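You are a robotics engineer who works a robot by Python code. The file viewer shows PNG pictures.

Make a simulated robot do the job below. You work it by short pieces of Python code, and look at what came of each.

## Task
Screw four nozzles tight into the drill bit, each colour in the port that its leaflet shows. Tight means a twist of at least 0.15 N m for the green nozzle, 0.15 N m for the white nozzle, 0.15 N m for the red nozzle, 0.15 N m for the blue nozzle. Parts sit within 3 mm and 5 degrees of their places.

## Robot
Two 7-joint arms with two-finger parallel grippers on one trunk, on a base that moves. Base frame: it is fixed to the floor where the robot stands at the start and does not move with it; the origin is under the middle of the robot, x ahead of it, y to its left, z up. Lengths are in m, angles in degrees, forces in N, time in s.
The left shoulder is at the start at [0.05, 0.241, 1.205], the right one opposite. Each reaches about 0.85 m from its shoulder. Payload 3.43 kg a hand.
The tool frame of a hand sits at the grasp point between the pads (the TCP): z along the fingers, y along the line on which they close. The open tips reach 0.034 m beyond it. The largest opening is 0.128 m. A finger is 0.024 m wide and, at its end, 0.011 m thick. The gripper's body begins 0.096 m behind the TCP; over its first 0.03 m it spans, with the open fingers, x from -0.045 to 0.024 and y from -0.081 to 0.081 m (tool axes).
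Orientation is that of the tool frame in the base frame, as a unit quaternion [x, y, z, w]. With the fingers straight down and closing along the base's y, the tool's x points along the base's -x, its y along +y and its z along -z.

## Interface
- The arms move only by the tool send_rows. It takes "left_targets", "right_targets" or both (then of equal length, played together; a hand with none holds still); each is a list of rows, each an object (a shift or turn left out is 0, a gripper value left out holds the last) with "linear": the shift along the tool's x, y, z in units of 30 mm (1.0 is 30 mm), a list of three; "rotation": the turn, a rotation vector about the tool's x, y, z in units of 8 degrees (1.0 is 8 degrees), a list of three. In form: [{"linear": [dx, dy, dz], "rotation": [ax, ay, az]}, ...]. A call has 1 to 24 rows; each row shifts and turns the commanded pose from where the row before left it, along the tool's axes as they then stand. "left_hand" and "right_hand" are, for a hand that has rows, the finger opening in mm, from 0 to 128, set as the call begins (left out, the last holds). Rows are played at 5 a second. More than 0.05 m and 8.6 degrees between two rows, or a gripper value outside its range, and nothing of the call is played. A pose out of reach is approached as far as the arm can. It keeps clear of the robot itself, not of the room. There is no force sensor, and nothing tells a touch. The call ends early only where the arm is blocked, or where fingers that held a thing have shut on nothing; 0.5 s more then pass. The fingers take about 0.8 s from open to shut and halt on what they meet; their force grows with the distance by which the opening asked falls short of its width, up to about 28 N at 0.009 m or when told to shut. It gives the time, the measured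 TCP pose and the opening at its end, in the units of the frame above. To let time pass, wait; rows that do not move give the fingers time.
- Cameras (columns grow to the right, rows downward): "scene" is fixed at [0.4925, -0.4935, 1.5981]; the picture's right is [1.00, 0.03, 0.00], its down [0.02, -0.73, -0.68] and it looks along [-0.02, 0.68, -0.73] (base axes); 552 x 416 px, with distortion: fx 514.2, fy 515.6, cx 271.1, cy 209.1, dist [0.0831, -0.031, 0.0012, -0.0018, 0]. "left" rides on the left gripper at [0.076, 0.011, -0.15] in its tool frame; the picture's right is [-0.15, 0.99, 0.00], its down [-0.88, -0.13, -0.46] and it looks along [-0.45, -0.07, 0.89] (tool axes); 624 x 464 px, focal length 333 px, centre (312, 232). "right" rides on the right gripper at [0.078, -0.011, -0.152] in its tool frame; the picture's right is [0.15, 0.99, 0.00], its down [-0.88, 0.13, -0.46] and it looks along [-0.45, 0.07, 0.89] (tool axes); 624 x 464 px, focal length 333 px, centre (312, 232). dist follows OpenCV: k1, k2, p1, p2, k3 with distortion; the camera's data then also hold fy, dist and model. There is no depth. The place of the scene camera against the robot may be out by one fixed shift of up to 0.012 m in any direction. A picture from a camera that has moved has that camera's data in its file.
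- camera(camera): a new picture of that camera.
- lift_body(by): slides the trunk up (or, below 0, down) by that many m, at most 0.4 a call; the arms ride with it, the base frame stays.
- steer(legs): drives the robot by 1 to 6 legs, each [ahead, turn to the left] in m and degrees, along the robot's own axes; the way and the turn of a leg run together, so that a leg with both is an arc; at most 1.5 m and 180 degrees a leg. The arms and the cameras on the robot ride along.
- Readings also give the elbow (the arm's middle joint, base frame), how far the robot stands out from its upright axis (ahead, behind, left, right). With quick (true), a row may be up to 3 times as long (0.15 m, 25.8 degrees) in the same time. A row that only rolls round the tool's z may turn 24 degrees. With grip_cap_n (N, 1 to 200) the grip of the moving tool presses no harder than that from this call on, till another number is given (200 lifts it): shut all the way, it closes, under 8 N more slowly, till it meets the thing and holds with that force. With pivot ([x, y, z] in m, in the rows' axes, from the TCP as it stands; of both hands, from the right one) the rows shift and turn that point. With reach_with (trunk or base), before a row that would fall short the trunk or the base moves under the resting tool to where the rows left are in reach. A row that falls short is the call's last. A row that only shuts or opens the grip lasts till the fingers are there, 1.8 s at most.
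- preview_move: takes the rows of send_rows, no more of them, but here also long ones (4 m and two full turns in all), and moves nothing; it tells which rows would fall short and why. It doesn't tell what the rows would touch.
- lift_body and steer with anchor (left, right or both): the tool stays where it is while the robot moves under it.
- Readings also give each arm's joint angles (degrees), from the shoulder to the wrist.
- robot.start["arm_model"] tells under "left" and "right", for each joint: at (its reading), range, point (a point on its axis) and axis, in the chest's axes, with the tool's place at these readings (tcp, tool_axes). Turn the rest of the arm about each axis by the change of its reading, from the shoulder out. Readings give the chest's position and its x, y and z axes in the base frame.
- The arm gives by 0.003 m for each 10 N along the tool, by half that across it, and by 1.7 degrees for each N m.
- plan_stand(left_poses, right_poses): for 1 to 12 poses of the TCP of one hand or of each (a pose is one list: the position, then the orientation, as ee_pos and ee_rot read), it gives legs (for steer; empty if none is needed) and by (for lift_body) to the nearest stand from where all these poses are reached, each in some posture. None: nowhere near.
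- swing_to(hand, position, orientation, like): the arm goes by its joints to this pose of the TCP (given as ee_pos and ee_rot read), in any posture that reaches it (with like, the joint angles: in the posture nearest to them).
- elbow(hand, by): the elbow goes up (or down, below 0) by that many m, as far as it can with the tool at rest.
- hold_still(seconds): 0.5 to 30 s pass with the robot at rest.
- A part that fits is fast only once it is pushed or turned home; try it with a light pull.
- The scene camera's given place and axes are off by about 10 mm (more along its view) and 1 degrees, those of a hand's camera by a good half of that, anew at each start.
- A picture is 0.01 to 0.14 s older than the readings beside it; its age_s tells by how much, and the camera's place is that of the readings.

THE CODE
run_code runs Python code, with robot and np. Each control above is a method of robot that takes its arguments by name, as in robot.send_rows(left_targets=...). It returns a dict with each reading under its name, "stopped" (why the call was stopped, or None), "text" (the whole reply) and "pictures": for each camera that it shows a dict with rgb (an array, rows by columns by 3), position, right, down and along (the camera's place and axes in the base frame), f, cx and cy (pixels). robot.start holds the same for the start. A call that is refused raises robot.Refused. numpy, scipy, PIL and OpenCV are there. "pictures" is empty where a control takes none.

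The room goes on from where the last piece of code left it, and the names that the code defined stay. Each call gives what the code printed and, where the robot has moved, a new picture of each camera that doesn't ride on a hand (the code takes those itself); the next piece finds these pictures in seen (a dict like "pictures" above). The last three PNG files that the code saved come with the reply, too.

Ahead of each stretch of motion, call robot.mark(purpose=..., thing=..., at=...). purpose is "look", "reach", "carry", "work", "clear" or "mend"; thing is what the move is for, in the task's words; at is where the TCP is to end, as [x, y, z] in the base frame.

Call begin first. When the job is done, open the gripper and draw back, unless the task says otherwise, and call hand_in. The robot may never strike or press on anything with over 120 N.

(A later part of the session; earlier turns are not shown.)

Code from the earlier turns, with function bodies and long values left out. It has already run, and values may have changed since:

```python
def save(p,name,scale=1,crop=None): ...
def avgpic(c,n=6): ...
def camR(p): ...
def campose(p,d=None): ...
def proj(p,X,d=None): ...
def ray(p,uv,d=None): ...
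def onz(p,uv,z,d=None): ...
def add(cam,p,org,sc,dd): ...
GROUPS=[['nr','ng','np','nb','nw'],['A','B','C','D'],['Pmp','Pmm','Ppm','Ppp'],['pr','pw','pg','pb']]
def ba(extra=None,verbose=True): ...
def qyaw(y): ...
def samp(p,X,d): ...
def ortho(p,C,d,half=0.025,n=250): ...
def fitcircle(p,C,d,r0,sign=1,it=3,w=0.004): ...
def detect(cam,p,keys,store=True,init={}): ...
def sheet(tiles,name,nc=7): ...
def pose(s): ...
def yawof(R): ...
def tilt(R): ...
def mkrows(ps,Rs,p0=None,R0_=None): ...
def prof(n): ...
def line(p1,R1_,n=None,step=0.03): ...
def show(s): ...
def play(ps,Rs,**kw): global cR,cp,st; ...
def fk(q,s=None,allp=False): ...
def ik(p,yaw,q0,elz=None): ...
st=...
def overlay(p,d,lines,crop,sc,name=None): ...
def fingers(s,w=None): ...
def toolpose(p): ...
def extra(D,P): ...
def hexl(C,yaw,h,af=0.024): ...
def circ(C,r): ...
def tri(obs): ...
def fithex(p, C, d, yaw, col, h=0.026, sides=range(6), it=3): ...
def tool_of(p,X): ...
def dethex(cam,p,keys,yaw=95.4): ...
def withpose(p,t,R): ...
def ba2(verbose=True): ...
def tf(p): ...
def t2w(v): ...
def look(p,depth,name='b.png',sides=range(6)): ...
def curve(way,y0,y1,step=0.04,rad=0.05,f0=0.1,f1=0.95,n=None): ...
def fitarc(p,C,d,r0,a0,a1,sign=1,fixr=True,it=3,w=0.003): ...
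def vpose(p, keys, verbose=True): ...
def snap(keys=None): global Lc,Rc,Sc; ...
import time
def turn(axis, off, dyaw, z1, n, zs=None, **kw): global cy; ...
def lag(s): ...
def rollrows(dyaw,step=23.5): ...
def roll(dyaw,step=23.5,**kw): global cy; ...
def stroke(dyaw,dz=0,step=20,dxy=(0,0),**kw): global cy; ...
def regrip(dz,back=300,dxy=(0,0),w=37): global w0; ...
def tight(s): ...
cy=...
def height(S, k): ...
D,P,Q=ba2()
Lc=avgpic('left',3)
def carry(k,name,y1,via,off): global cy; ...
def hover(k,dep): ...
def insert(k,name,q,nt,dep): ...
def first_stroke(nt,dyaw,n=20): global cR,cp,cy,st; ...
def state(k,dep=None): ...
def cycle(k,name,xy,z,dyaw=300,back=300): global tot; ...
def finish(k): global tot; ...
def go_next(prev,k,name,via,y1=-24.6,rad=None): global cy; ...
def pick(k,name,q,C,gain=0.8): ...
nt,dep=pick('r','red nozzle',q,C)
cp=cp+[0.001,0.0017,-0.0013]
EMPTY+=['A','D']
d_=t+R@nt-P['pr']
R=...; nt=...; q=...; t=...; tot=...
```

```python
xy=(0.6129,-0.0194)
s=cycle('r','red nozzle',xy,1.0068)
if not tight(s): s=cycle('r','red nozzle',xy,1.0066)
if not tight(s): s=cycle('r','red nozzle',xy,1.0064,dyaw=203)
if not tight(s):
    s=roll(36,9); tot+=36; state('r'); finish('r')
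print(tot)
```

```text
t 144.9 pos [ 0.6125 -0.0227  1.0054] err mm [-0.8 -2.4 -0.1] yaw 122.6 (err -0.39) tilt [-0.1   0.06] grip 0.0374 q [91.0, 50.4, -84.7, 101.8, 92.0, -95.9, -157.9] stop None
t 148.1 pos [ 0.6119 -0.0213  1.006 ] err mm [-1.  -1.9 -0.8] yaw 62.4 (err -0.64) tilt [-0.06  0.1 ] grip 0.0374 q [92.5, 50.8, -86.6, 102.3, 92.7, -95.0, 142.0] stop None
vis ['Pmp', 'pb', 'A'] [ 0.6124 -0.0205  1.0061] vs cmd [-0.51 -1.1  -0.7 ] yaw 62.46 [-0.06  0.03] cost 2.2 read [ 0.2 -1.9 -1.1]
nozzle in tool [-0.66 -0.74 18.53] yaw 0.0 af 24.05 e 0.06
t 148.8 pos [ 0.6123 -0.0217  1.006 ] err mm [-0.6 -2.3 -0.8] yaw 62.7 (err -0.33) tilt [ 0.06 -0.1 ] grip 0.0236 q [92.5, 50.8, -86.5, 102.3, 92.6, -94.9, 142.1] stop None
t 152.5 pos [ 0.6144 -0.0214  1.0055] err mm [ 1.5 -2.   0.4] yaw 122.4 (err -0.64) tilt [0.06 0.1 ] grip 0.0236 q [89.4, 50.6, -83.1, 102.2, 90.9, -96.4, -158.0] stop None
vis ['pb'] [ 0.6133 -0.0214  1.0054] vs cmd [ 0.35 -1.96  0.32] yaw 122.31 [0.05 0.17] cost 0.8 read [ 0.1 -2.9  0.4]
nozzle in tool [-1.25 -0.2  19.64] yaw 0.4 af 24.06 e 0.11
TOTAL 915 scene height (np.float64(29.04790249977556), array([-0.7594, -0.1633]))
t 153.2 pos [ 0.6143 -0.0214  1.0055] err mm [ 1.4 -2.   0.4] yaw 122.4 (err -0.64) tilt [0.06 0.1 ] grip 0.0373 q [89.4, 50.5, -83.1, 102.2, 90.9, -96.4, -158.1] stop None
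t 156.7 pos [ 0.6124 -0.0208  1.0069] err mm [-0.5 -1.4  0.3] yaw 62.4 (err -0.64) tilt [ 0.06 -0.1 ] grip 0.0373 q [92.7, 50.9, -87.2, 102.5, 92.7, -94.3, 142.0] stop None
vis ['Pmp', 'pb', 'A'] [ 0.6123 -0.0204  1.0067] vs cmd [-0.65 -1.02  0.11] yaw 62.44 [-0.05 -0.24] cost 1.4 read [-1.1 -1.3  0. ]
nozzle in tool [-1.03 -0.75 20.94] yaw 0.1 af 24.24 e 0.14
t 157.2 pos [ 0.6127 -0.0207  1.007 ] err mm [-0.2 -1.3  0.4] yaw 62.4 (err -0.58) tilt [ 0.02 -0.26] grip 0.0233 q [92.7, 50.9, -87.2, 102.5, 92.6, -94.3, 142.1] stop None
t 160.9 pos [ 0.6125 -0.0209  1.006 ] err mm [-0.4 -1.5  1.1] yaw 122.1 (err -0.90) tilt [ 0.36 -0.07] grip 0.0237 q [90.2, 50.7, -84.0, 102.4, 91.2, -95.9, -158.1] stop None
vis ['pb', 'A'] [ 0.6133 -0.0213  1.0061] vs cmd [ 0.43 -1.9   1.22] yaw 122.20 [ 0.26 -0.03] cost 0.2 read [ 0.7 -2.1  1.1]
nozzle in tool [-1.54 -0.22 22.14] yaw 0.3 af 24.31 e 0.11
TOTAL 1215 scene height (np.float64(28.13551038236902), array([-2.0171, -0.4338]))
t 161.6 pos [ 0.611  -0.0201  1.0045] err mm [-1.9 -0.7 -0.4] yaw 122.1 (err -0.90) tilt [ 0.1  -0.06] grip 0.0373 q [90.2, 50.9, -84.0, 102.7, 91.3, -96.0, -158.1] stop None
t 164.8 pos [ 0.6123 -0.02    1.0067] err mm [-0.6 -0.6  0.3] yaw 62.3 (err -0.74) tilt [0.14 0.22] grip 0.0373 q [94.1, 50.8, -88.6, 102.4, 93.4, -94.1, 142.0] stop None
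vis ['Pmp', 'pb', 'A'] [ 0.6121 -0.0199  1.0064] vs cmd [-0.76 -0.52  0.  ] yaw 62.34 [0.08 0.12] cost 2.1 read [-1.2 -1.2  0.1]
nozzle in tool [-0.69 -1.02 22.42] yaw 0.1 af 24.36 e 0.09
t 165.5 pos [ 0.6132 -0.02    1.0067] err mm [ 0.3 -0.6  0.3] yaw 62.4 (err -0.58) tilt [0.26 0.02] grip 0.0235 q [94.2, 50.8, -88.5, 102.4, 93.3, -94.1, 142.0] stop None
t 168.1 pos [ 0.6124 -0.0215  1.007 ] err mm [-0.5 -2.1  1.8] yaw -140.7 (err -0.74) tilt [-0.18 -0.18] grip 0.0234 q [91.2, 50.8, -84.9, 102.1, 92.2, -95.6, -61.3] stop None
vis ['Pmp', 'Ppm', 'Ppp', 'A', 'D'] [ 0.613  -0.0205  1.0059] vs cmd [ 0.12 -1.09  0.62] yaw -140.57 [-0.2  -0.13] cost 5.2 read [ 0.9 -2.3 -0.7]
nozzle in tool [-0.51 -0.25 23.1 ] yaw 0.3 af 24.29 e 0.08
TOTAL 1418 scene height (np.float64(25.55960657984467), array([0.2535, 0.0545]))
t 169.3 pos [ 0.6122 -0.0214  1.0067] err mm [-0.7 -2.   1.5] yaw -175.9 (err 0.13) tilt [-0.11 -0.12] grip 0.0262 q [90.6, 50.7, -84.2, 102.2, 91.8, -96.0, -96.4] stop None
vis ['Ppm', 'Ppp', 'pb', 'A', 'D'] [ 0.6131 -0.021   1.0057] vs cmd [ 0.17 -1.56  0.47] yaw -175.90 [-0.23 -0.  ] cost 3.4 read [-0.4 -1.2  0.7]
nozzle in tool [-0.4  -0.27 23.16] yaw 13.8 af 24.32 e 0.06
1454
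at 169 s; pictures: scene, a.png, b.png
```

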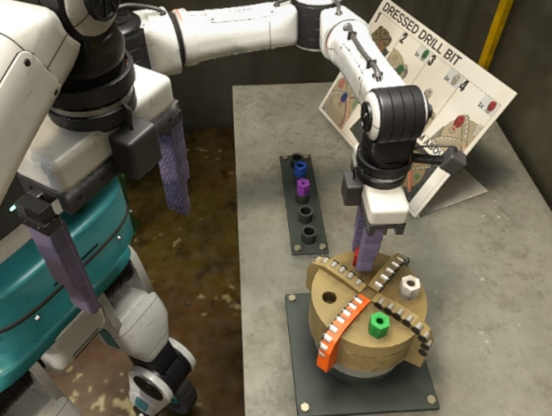

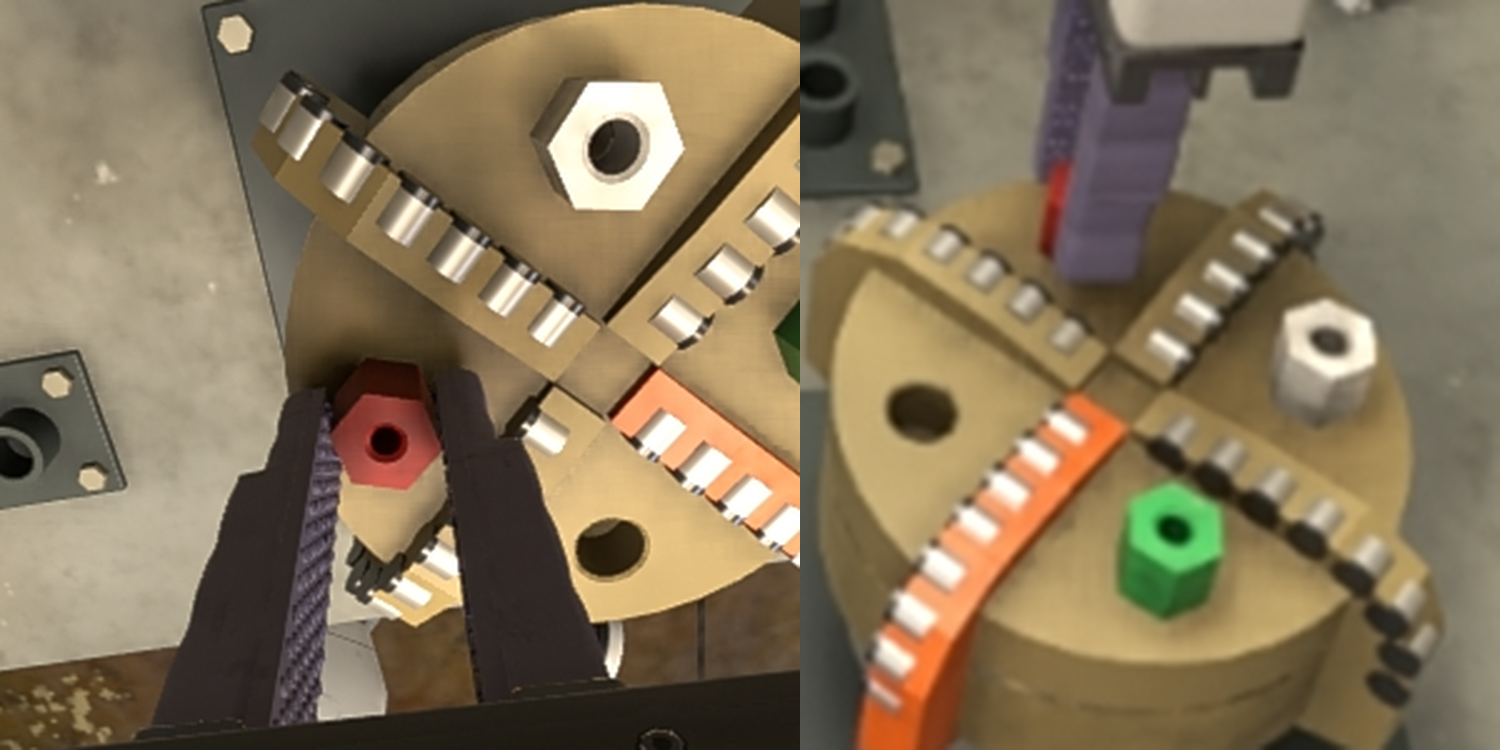

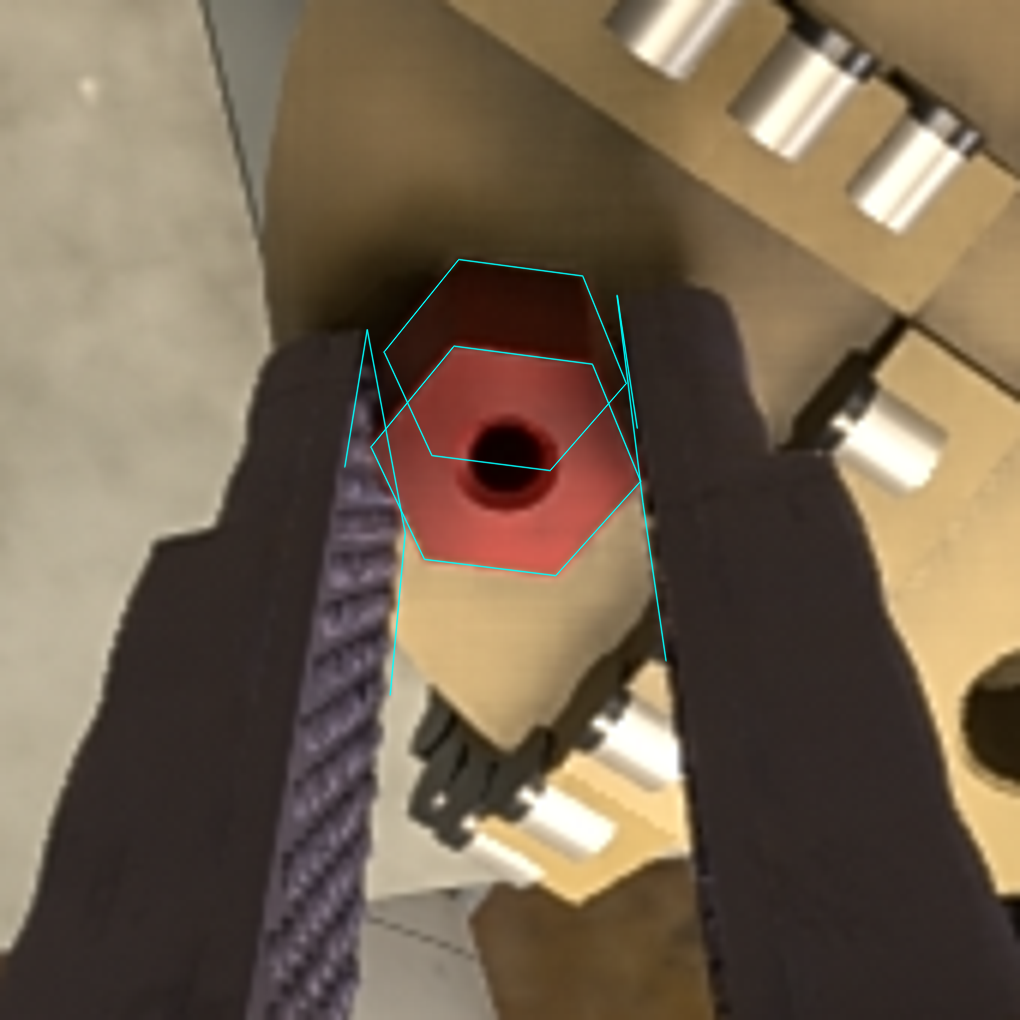

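```python
cp=cp+[-0.0003,-0.0008,0]; cy-=0.6; cR=qyaw(cy)
q,C=go_next('red nozzle','b','blue nozzle',[[0.58,0.11,1.055],np.r_[P['nb'][:2],0.98]],rad=[0.03,0.07,0.04])
S8=avgpic('scene',3); print([height(S8,k) for k in 'gwr']); save(S8,'c.png',5,(290,220,450,390))
```

```text
t 170.1 pos [ 0.6119 -0.021   1.0065] err mm [-0.7 -0.8  1.3] yaw -176.4 (err 0.15) tilt [-0.11 -0.12] grip 0.038 q [90.5, 50.8, -84.1, 102.3, 91.8, -96.0, -96.9] stop None
21 every row is in reach
t 174.8 pos [0.5286 0.3191 0.9048] err mm [-0.1 -0.1 -0.2] yaw -24.6 (err 0.00) tilt [0. 0.] grip 0.038 q [88.8, 115.1, -102.6, 122.7, 82.9, -78.3, 11.6] stop None
vis ['A', 'B', 'C', 'Pmp'] [0.5283 0.3191 0.9044] vs cmd [-0.35 -0.16 -0.62] yaw -24.60 [0.11 0.09] cost 2.2 read [ 0.9 -0.6 -0.1]
[0.07 0.2  0.  ] 95.75059410621331 0.02412118651511986 0.07579748849696234 tool [-0.1791  0.3878 51.2415]
[(np.float64(25.717477558737592), array([0.0561, 0.0164])), (np.float64(25.777049132997824), array([0.0626, 0.0215])), (np.float64(25.45922447894401), array([-0.1847, -0.0397]))]
at 175 s; pictures: scene, a.png, c.png
```

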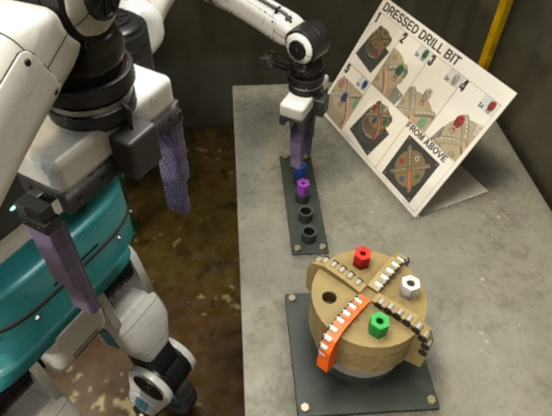

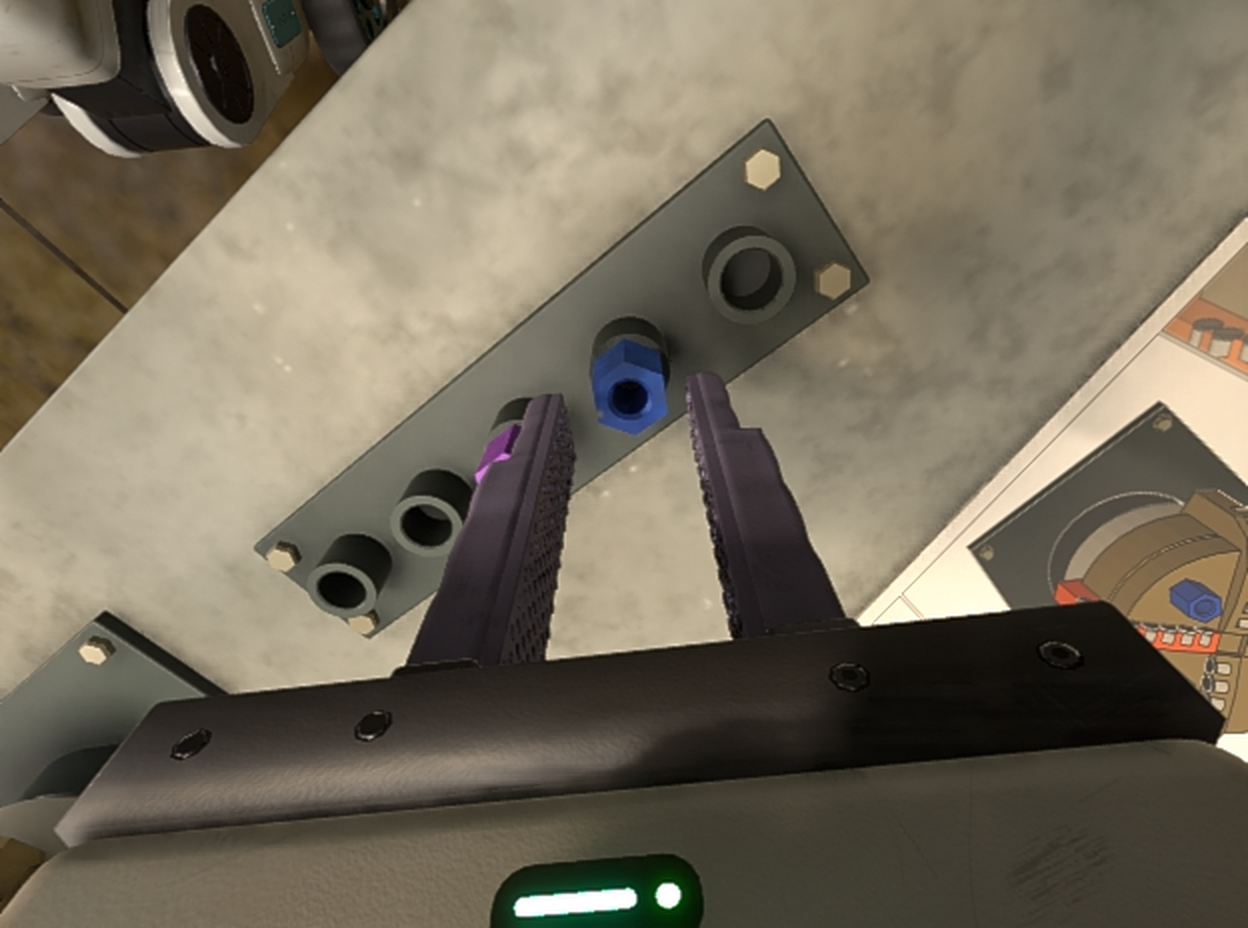

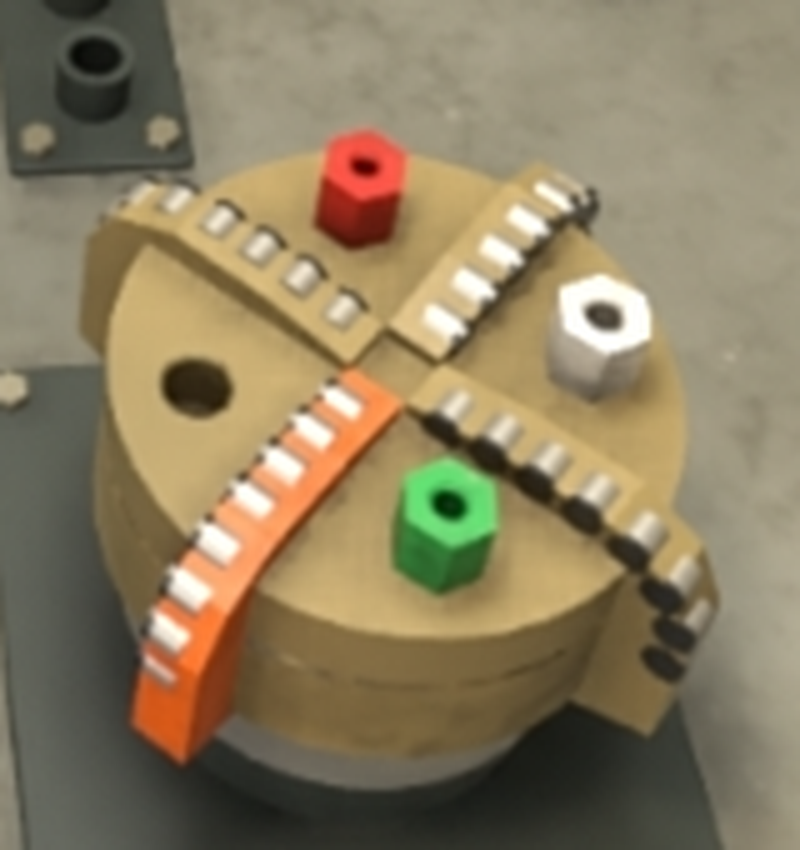

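```python
nt,dep=pick('b','blue nozzle',q,C)
assert 0.0225<st['left_grip_width']<0.0243 and np.hypot(*nt[:2])<0.002
carry('b','blue nozzle',66,[np.r_[cp[:2],0.98],[0.545,0.13,1.07]],nt)
time.sleep(1.0); q,nt=hover('b',dep)
```

```text
t 175.9 pos [0.5291 0.3206 0.8725] err mm [0.2 1.2 0.5] yaw -24.7 (err -0.11) tilt [-0.11  0.02] grip 0.038 q [87.7, 113.3, -107.8, 120.9, 80.3, -72.6, 12.2] stop None
vis ['A', 'B', 'C', 'Pmp'] [0.5287 0.3201 0.8725] vs cmd [-0.23  0.63  0.5 ] yaw -24.69 [0.01 0.07] cost 1.1 read [0.3 1.4 0.9]
nozzle in tool [-0.51 -0.55 19.32] yaw 0.6 af 24.27 e 0.13
t 176.6 pos [0.529  0.3206 0.8724] err mm [0.1 1.2 0.4] yaw -24.7 (err -0.11) tilt [-0.11  0.02] grip 0.0233 q [87.7, 113.3, -107.8, 120.9, 80.3, -72.6, 12.2] stop None
vis ['A', 'B', 'C', 'Pmp'] [0.5286 0.3201 0.8724] vs cmd [-0.37  0.64  0.44] yaw -24.67 [0.03 0.08] cost 1.0 read [0.2 1.4 0.8]
nozzle in tool [-0.57 -0.07 19.26] yaw 0.1 af 24.19 e 0.14
17 every row is in reach
t 180.7 pos [ 0.5625 -0.0856  1.0345] err mm [ 1.6 -0.9 -0.5] yaw 66.1 (err 0.08) tilt [-0.16  0.03] grip 0.0232 q [97.2, 39.9, -87.1, 103.3, 97.2, -96.0, 157.8] stop None
vis ['Pmp', 'Pmm', 'Ppm'] [ 0.5611 -0.0854  1.0345] vs cmd [ 0.27 -0.71 -0.48] yaw 65.94 [-0.13  0.08] cost 1.0 read [ 0.6 -1.3 -0.4]
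nozzle in tool [-0.51 -0.28 19.26] yaw 0.9 af 24.14 e 0.11
port in tool: model [-1.07  0.27 78.61] rim [-1.64  0.14 78.61] 0.011400506168549734 0.050019324100132254
at 181 s; pictures: scene, a.png, b.png
```

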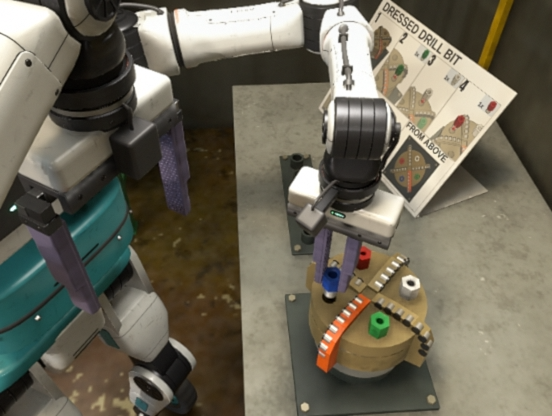

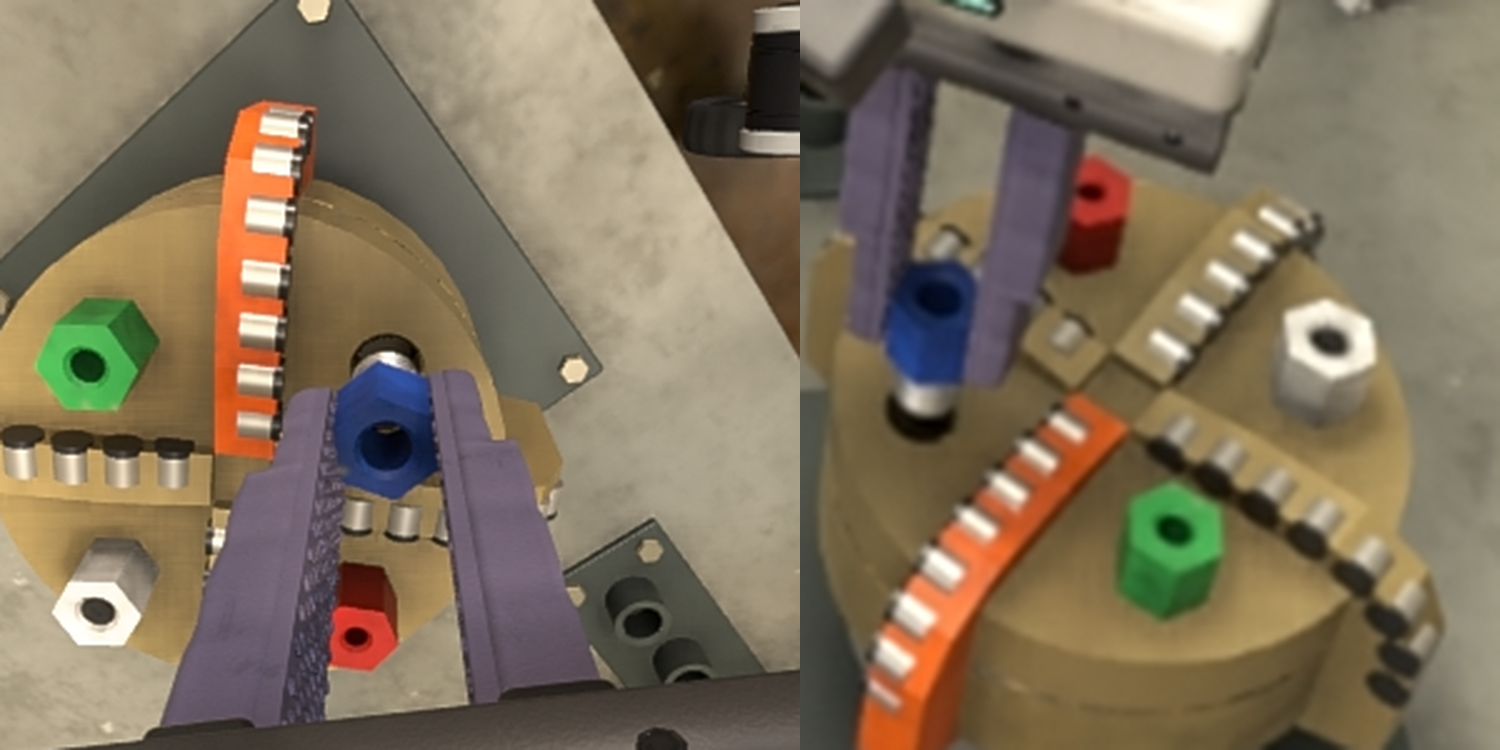

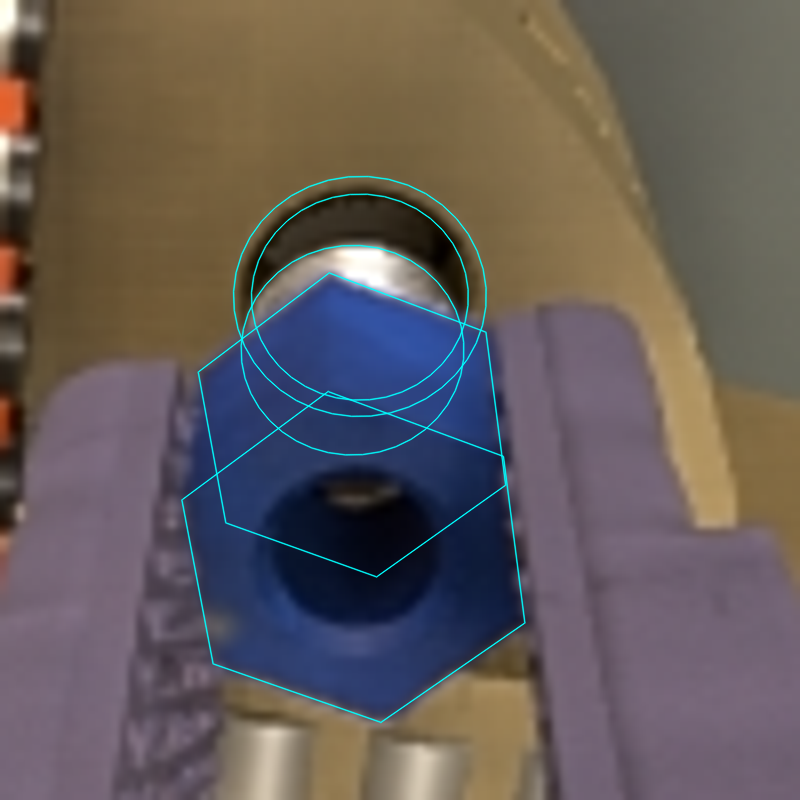

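```python
nt[1]=0
q,nt=insert('b','blue nozzle',q,nt,dep)
t,R=toolpose(q); d_=t+R@nt-P['pb']
if abs(d_[2]-0.0353)<0.002 and np.hypot(*d_[:2])<0.0015:
    robot.mark(purpose='work',thing='blue nozzle',at=[float(P['pb'][0]),float(P['pb'][1]),1.007])
    axis=first_stroke(nt,315); tot=315; print(axis,P['pb'])
    time.sleep(0.4); q=snap(GROUPS[2]+EMPTY); nt,_=look(Lc,dep); t,R=toolpose(q); print('nozzle top vs port',((t+R@nt-P['pb'])*1000).round(1))
```

```text
t 182.2 pos [ 0.5617 -0.0828  1.0111] err mm [0.8 1.2 3.9] yaw 65.9 (err -0.08) tilt [-0.06  0.1 ] grip 0.0232 q [94.5, 40.5, -88.2, 104.2, 94.5, -93.7, 157.8] stop None
vis ['Pmp', 'Pmm'] [ 0.5611 -0.0843  1.0097] vs cmd [ 0.27 -0.31  2.54] yaw 65.90 [-0.09  0.08] cost 0.9 read [ 0.2 -0.8  1.9]
nozzle in tool [-0.57 -0.4  19.26] yaw 0.3 af 24.31 e 0.19
nozzle top vs port [ 0.5  0.2 34.5]
t 186.5 pos [ 0.5613 -0.0828  1.0088] err mm [0.  1.2 1.6] yaw 110.6 (err -0.38) tilt [-0.12  0.22] grip 0.0232 q [89.6, 40.2, -82.8, 104.4, 91.5, -97.0, -157.2] stop None
[ 0.5611 -0.0835  1.0072] [ 0.5612 -0.0842  0.9559]
vis ['Pmm', 'Ppm'] [ 0.5615 -0.0843  1.0084] vs cmd [ 0.17 -0.23  1.21] yaw 110.59 [-0.2   0.16] cost 1.0 read [0.4 0.3 1.8]
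nozzle in tool [-0.52 -0.12 19.26] yaw 0.4 af 24.00 e 0.08
nozzle top vs port [ 0.2  0.5 33.2]
at 187 s; pictures: scene, a.png, b.png
```

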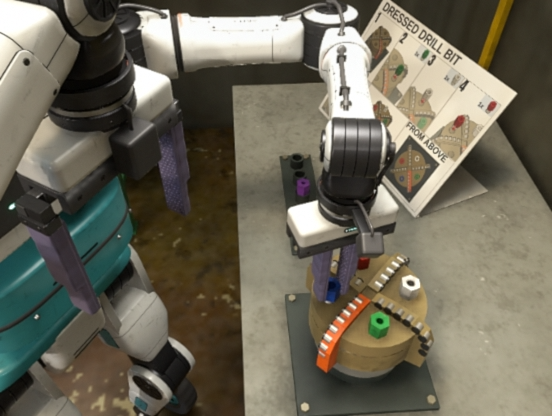

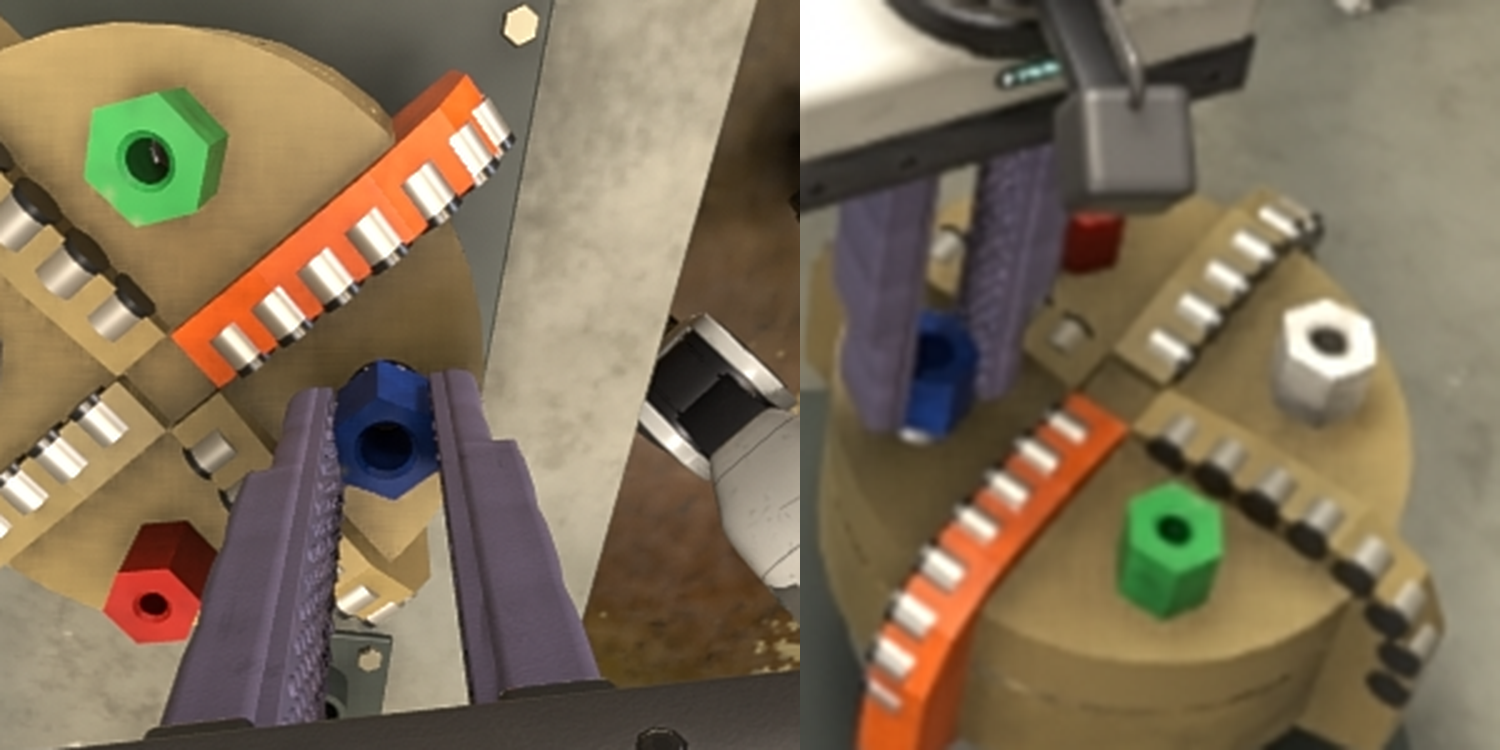

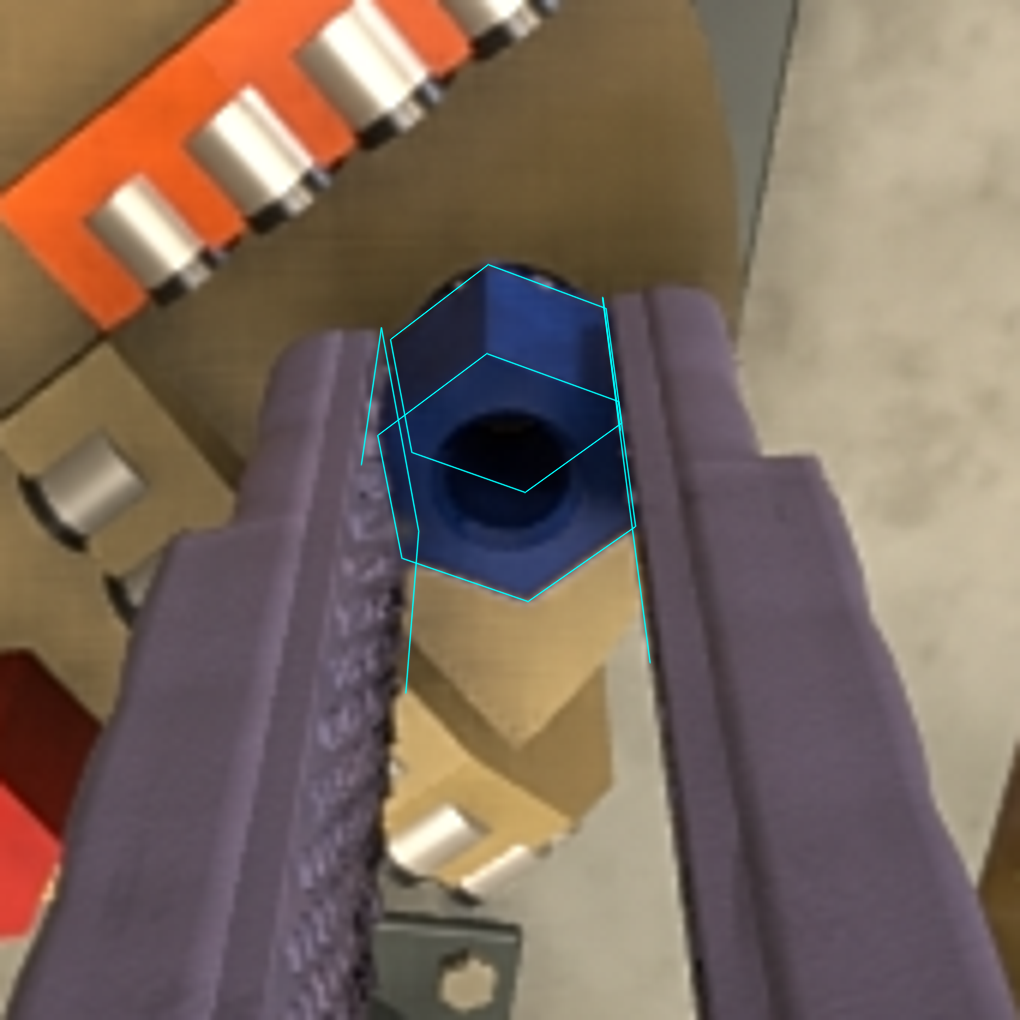

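```python
s=cycle('b','blue nozzle',(0.5612,-0.0837),1.0070)
```

```text
t 187.7 pos [ 0.5607 -0.0839  1.0077] err mm [-0.6  0.1  0.5] yaw 110.9 (err -0.06) tilt [-0.03  0.16] grip 0.0371 q [89.4, 40.3, -82.8, 104.4, 91.4, -96.9, -156.9] stop None
t 191.1 pos [ 0.5607 -0.084   1.0067] err mm [-0.5 -0.3 -0.3] yaw 51.3 (err 0.29) tilt [0.11 0.31] grip 0.0371 q [91.7, 40.3, -86.4, 104.5, 92.4, -94.5, 143.4] stop None
vis ['Pmp', 'Pmm'] [ 0.5606 -0.0843  1.0063] vs cmd [-0.56 -0.6  -0.69] yaw 51.18 [0.03 0.28] cost 2.0 read [-1.3 -1.1  0.3]
nozzle in tool [-0.59 -0.28 16.98] yaw -0.3 af 24.06 e 0.07
t 191.6 pos [ 0.5608 -0.0841  1.0067] err mm [-0.4 -0.4 -0.3] yaw 50.8 (err -0.18) tilt [0.01 0.26] grip 0.0236 q [91.7, 40.3, -86.4, 104.5, 92.3, -94.5, 143.0] stop None
t 195.7 pos [ 0.5617 -0.0836  1.0043] err mm [ 0.5  0.1 -1. ] yaw 110.9 (err -0.06) tilt [-0.19  0.13] grip 0.0234 q [89.0, 40.3, -83.4, 104.5, 90.9, -96.1, -156.9] stop None
vis ['Pmm', 'Ppm'] [ 0.5614 -0.0847  1.0041] vs cmd [ 0.18 -1.   -1.21] yaw 110.82 [-0.23  0.25] cost 0.5 read [ 0.2 -1.5 -1.1]
nozzle in tool [-0.37 -0.01 16.55] yaw 0.9 af 24.01 e 0.14
TOTAL 615 scene height (np.float64(30.009419177361043), array([-0.4274, -0.0656]))
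at 196 s; pictures: scene, a.png, b.png
```

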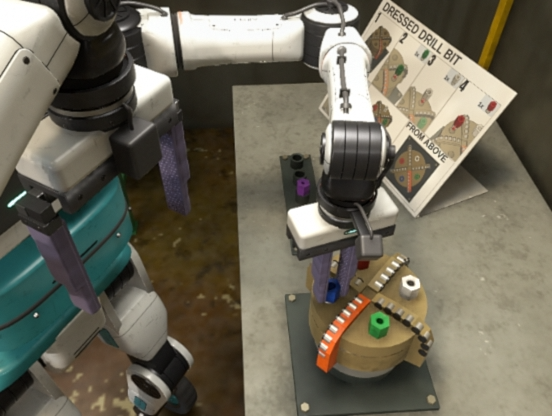

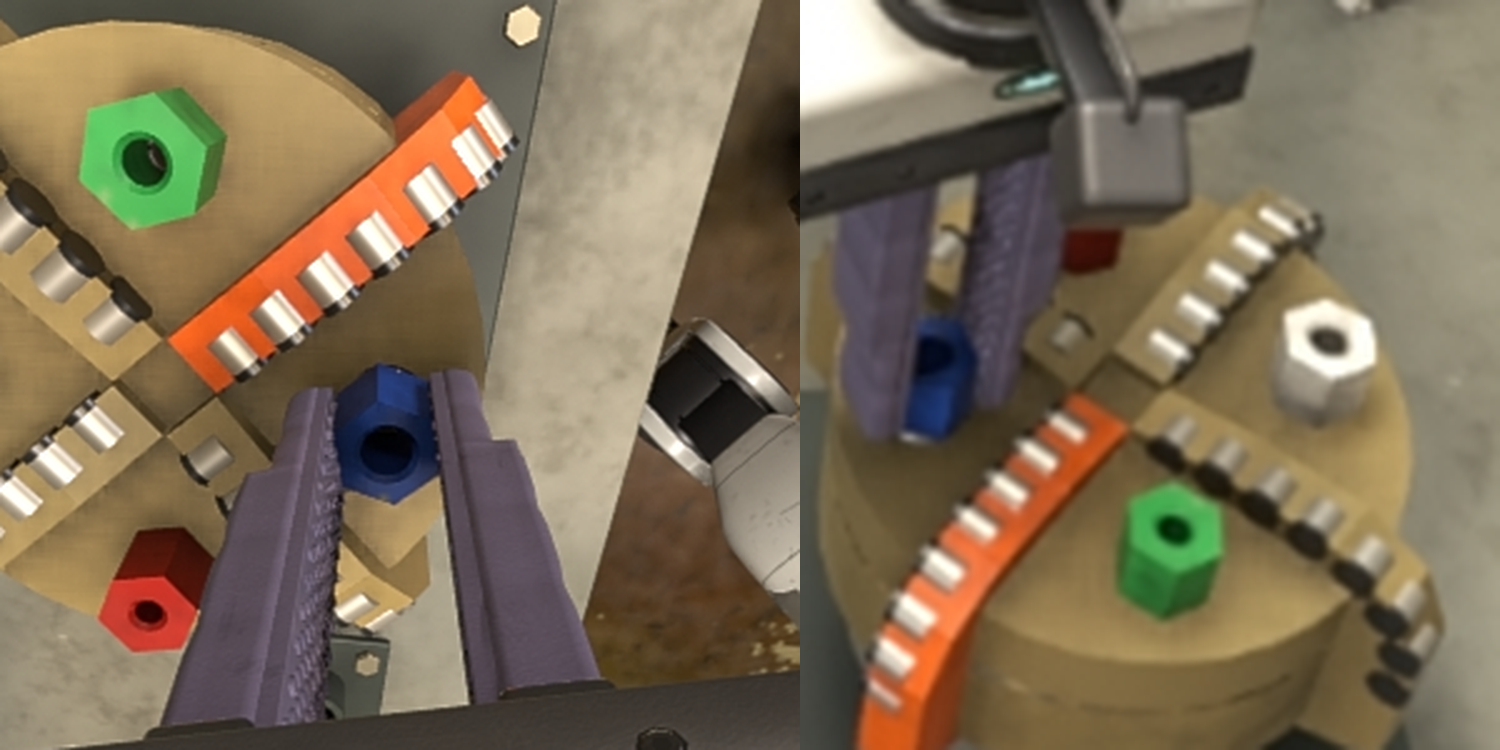

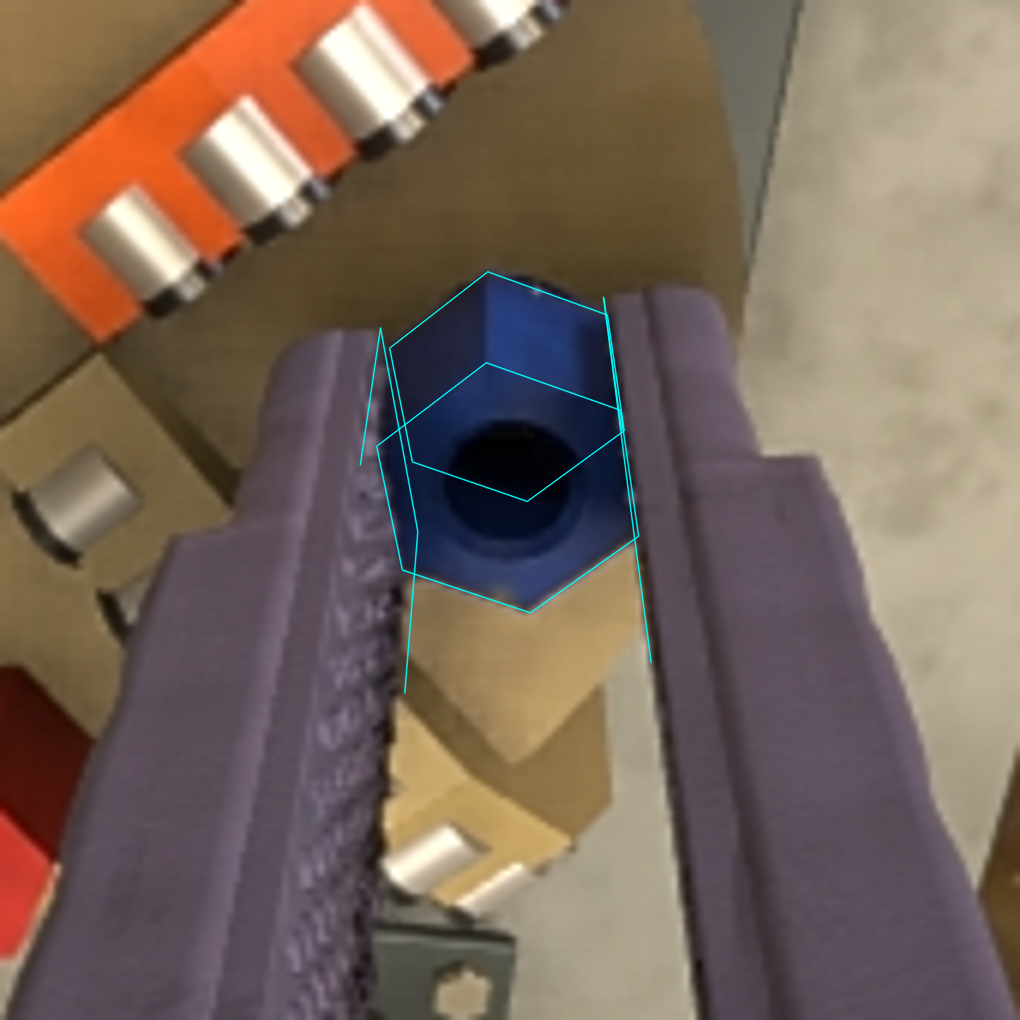

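```python
xy=(0.5615,-0.0835)
s=cycle('b','blue nozzle',xy,1.0073)
if not tight(s): s=cycle('b','blue nozzle',xy,1.0073)
if not tight(s): s=cycle('b','blue nozzle',xy,1.007,dyaw=203)
if not tight(s):
    s=roll(36,9); tot+=36; state('b'); finish('b')
print(tot)
```

```text
t 197.1 pos [ 0.561  -0.0849  1.0055] err mm [-0.2 -1.2  0.2] yaw 110.9 (err -0.06) tilt [-0.19  0.13] grip 0.0374 q [89.1, 40.2, -83.4, 104.4, 91.0, -96.2, -157.0] stop None
t 200.6 pos [ 0.5617 -0.0841  1.0081] err mm [ 0.2 -0.6  0.8] yaw 50.9 (err -0.07) tilt [-0.2   0.16] grip 0.0374 q [90.9, 40.4, -85.4, 104.5, 92.1, -95.0, 143.0] stop None
vis ['Pmp', 'Pmm'] [ 0.5606 -0.0838  1.0074] vs cmd [-0.94 -0.25  0.15] yaw 50.89 [-0.04  0.26] cost 1.8 read [-0.3 -0.9  1.1]
nozzle in tool [-0.23 -0.59 19.91] yaw 0.6 af 24.07 e 0.07
t 201.3 pos [ 0.5621 -0.0843  1.0081] err mm [ 0.6 -0.8  0.8] yaw 50.9 (err -0.07) tilt [-0.05  0.1 ] grip 0.0237 q [90.9, 40.4, -85.4, 104.5, 92.0, -95.0, 143.1] stop None
t 205.0 pos [ 0.5609 -0.0834  1.0051] err mm [-0.6  0.1 -0.5] yaw 110.6 (err -0.38) tilt [-0.09  0.07] grip 0.0234 q [88.3, 40.4, -82.8, 104.6, 90.4, -96.3, -157.3] stop None
vis ['Pmm', 'Ppm'] [ 0.5608 -0.084   1.0049] vs cmd [-0.68 -0.53 -0.7 ] yaw 110.47 [-0.11  0.1 ] cost 0.9 read [-0.7 -0.3 -0.3]
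nozzle in tool [ 0.15 -0.03 19.15] yaw 0.3 af 23.98 e 0.08
TOTAL 915 scene height (np.float64(28.37592622275561), array([-0.2559, -0.0393]))
t 205.5 pos [ 0.5609 -0.0834  1.0051] err mm [-0.6  0.1 -0.5] yaw 110.6 (err -0.38) tilt [-0.09  0.07] grip 0.0373 q [88.3, 40.4, -82.8, 104.6, 90.4, -96.3, -157.3] stop None
t 208.7 pos [ 0.561  -0.0842  1.0073] err mm [-0.5 -0.7  0. ] yaw 51.1 (err 0.08) tilt [ 0.2  -0.16] grip 0.0373 q [91.3, 40.6, -86.1, 104.9, 92.0, -94.3, 143.2] stop None
vis ['Pmp', 'Pmm'] [ 0.5607 -0.084   1.0072] vs cmd [-0.84 -0.46 -0.11] yaw 50.92 [0.17 0.03] cost 0.4 read [-1.1 -0.9  0.3]
nozzle in tool [-0.37 -0.4  21.44] yaw -0.2 af 24.12 e 0.08
t 209.5 pos [ 0.5614 -0.0842  1.0073] err mm [-0.1 -0.7  0. ] yaw 50.9 (err -0.07) tilt [ 0.2  -0.16] grip 0.0235 q [91.3, 40.7, -86.1, 104.8, 92.0, -94.3, 143.1] stop None
t 213.2 pos [ 0.5604 -0.0835  1.0053] err mm [-1.1  0.  -0.3] yaw 110.6 (err -0.38) tilt [-0.03  0.16] grip 0.0233 q [89.1, 40.3, -83.2, 104.4, 91.0, -96.4, -157.2] stop None
vis ['Pmm', 'Ppm'] [ 0.5613 -0.084   1.0051] vs cmd [-0.24 -0.46 -0.54] yaw 110.62 [-0.18  0.2 ] cost 0.3 read [ 0.3 -0.5 -0.6]
nozzle in tool [ 0.01  0.   21.1 ] yaw 0.5 af 23.98 e 0.12
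TOTAL 1215 scene height (np.float64(26.435424065340182), array([-0.3099, -0.0476]))
t 213.9 pos [ 0.5607 -0.084   1.0063] err mm [-0.8 -0.5  0.7] yaw 110.6 (err -0.38) tilt [-0.03  0.16] grip 0.0374 q [89.1, 40.3, -83.2, 104.4, 91.0, -96.4, -157.4] stop None
t 217.1 pos [ 0.5603 -0.0835  1.0073] err mm [-1.2  0.   0.3] yaw 50.7 (err -0.33) tilt [0.01 0.26] grip 0.0374 q [91.4, 40.4, -86.0, 104.4, 92.3, -94.7, 142.8] stop None
vis ['Pmp', 'Pmm'] [ 0.5609 -0.0838  1.0072] vs cmd [-0.56 -0.31  0.17] yaw 50.64 [-0.06  0.25] cost 0.7 read [-0.1 -0.5  0.8]
nozzle in tool [-0.12 -0.35 23.21] yaw -0.6 af 24.13 e 0.07
t 217.9 pos [ 0.5606 -0.0835  1.0072] err mm [-0.9  0.   0.2] yaw 50.7 (err -0.33) tilt [0.01 0.26] grip 0.0233 q [91.4, 40.4, -86.0, 104.3, 92.4, -94.7, 142.7] stop None
t 220.5 pos [ 0.5598 -0.0849  1.0072] err mm [-1.7 -1.4  1.4] yaw -152.2 (err -0.23) tilt [-0.19 -0.17] grip 0.0232 q [89.3, 40.5, -84.0, 104.6, 91.1, -95.3, -60.2] stop None
vis ['A', 'D'] [ 0.5601 -0.0844  1.0062] vs cmd [-1.4  -0.91  0.36] yaw -152.35 [-0.06 -0.15] cost 0.2 read [-1.2 -1.2  0.2]
nozzle in tool [-0.24 -0.35 23.46] yaw 1.1 af 24.32 e 0.14
TOTAL 1418 scene height (np.float64(26.247498133373668), array([0.1806, 0.0277]))
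t 221.7 pos [ 0.5627 -0.0843  1.0066] err mm [ 1.2 -0.8  0.8] yaw 172.5 (err 0.55) tilt [ 0.09 -0.35] grip 0.026 q [89.8, 40.7, -84.3, 104.8, 91.1, -95.2, -95.4] stop None
vis ['A'] [ 0.5622 -0.0845  1.006 ] vs cmd [ 0.68 -0.96  0.1 ] yaw 172.43 [ 0.18 -0.15] cost 0.4 read [ 0.3 -1.3 -0. ]
nozzle in tool [-2.08 -0.11 23.42] yaw 13.7 af 24.31 e 0.08
1454
at 222 s; pictures: scene, a.png, b.png
```

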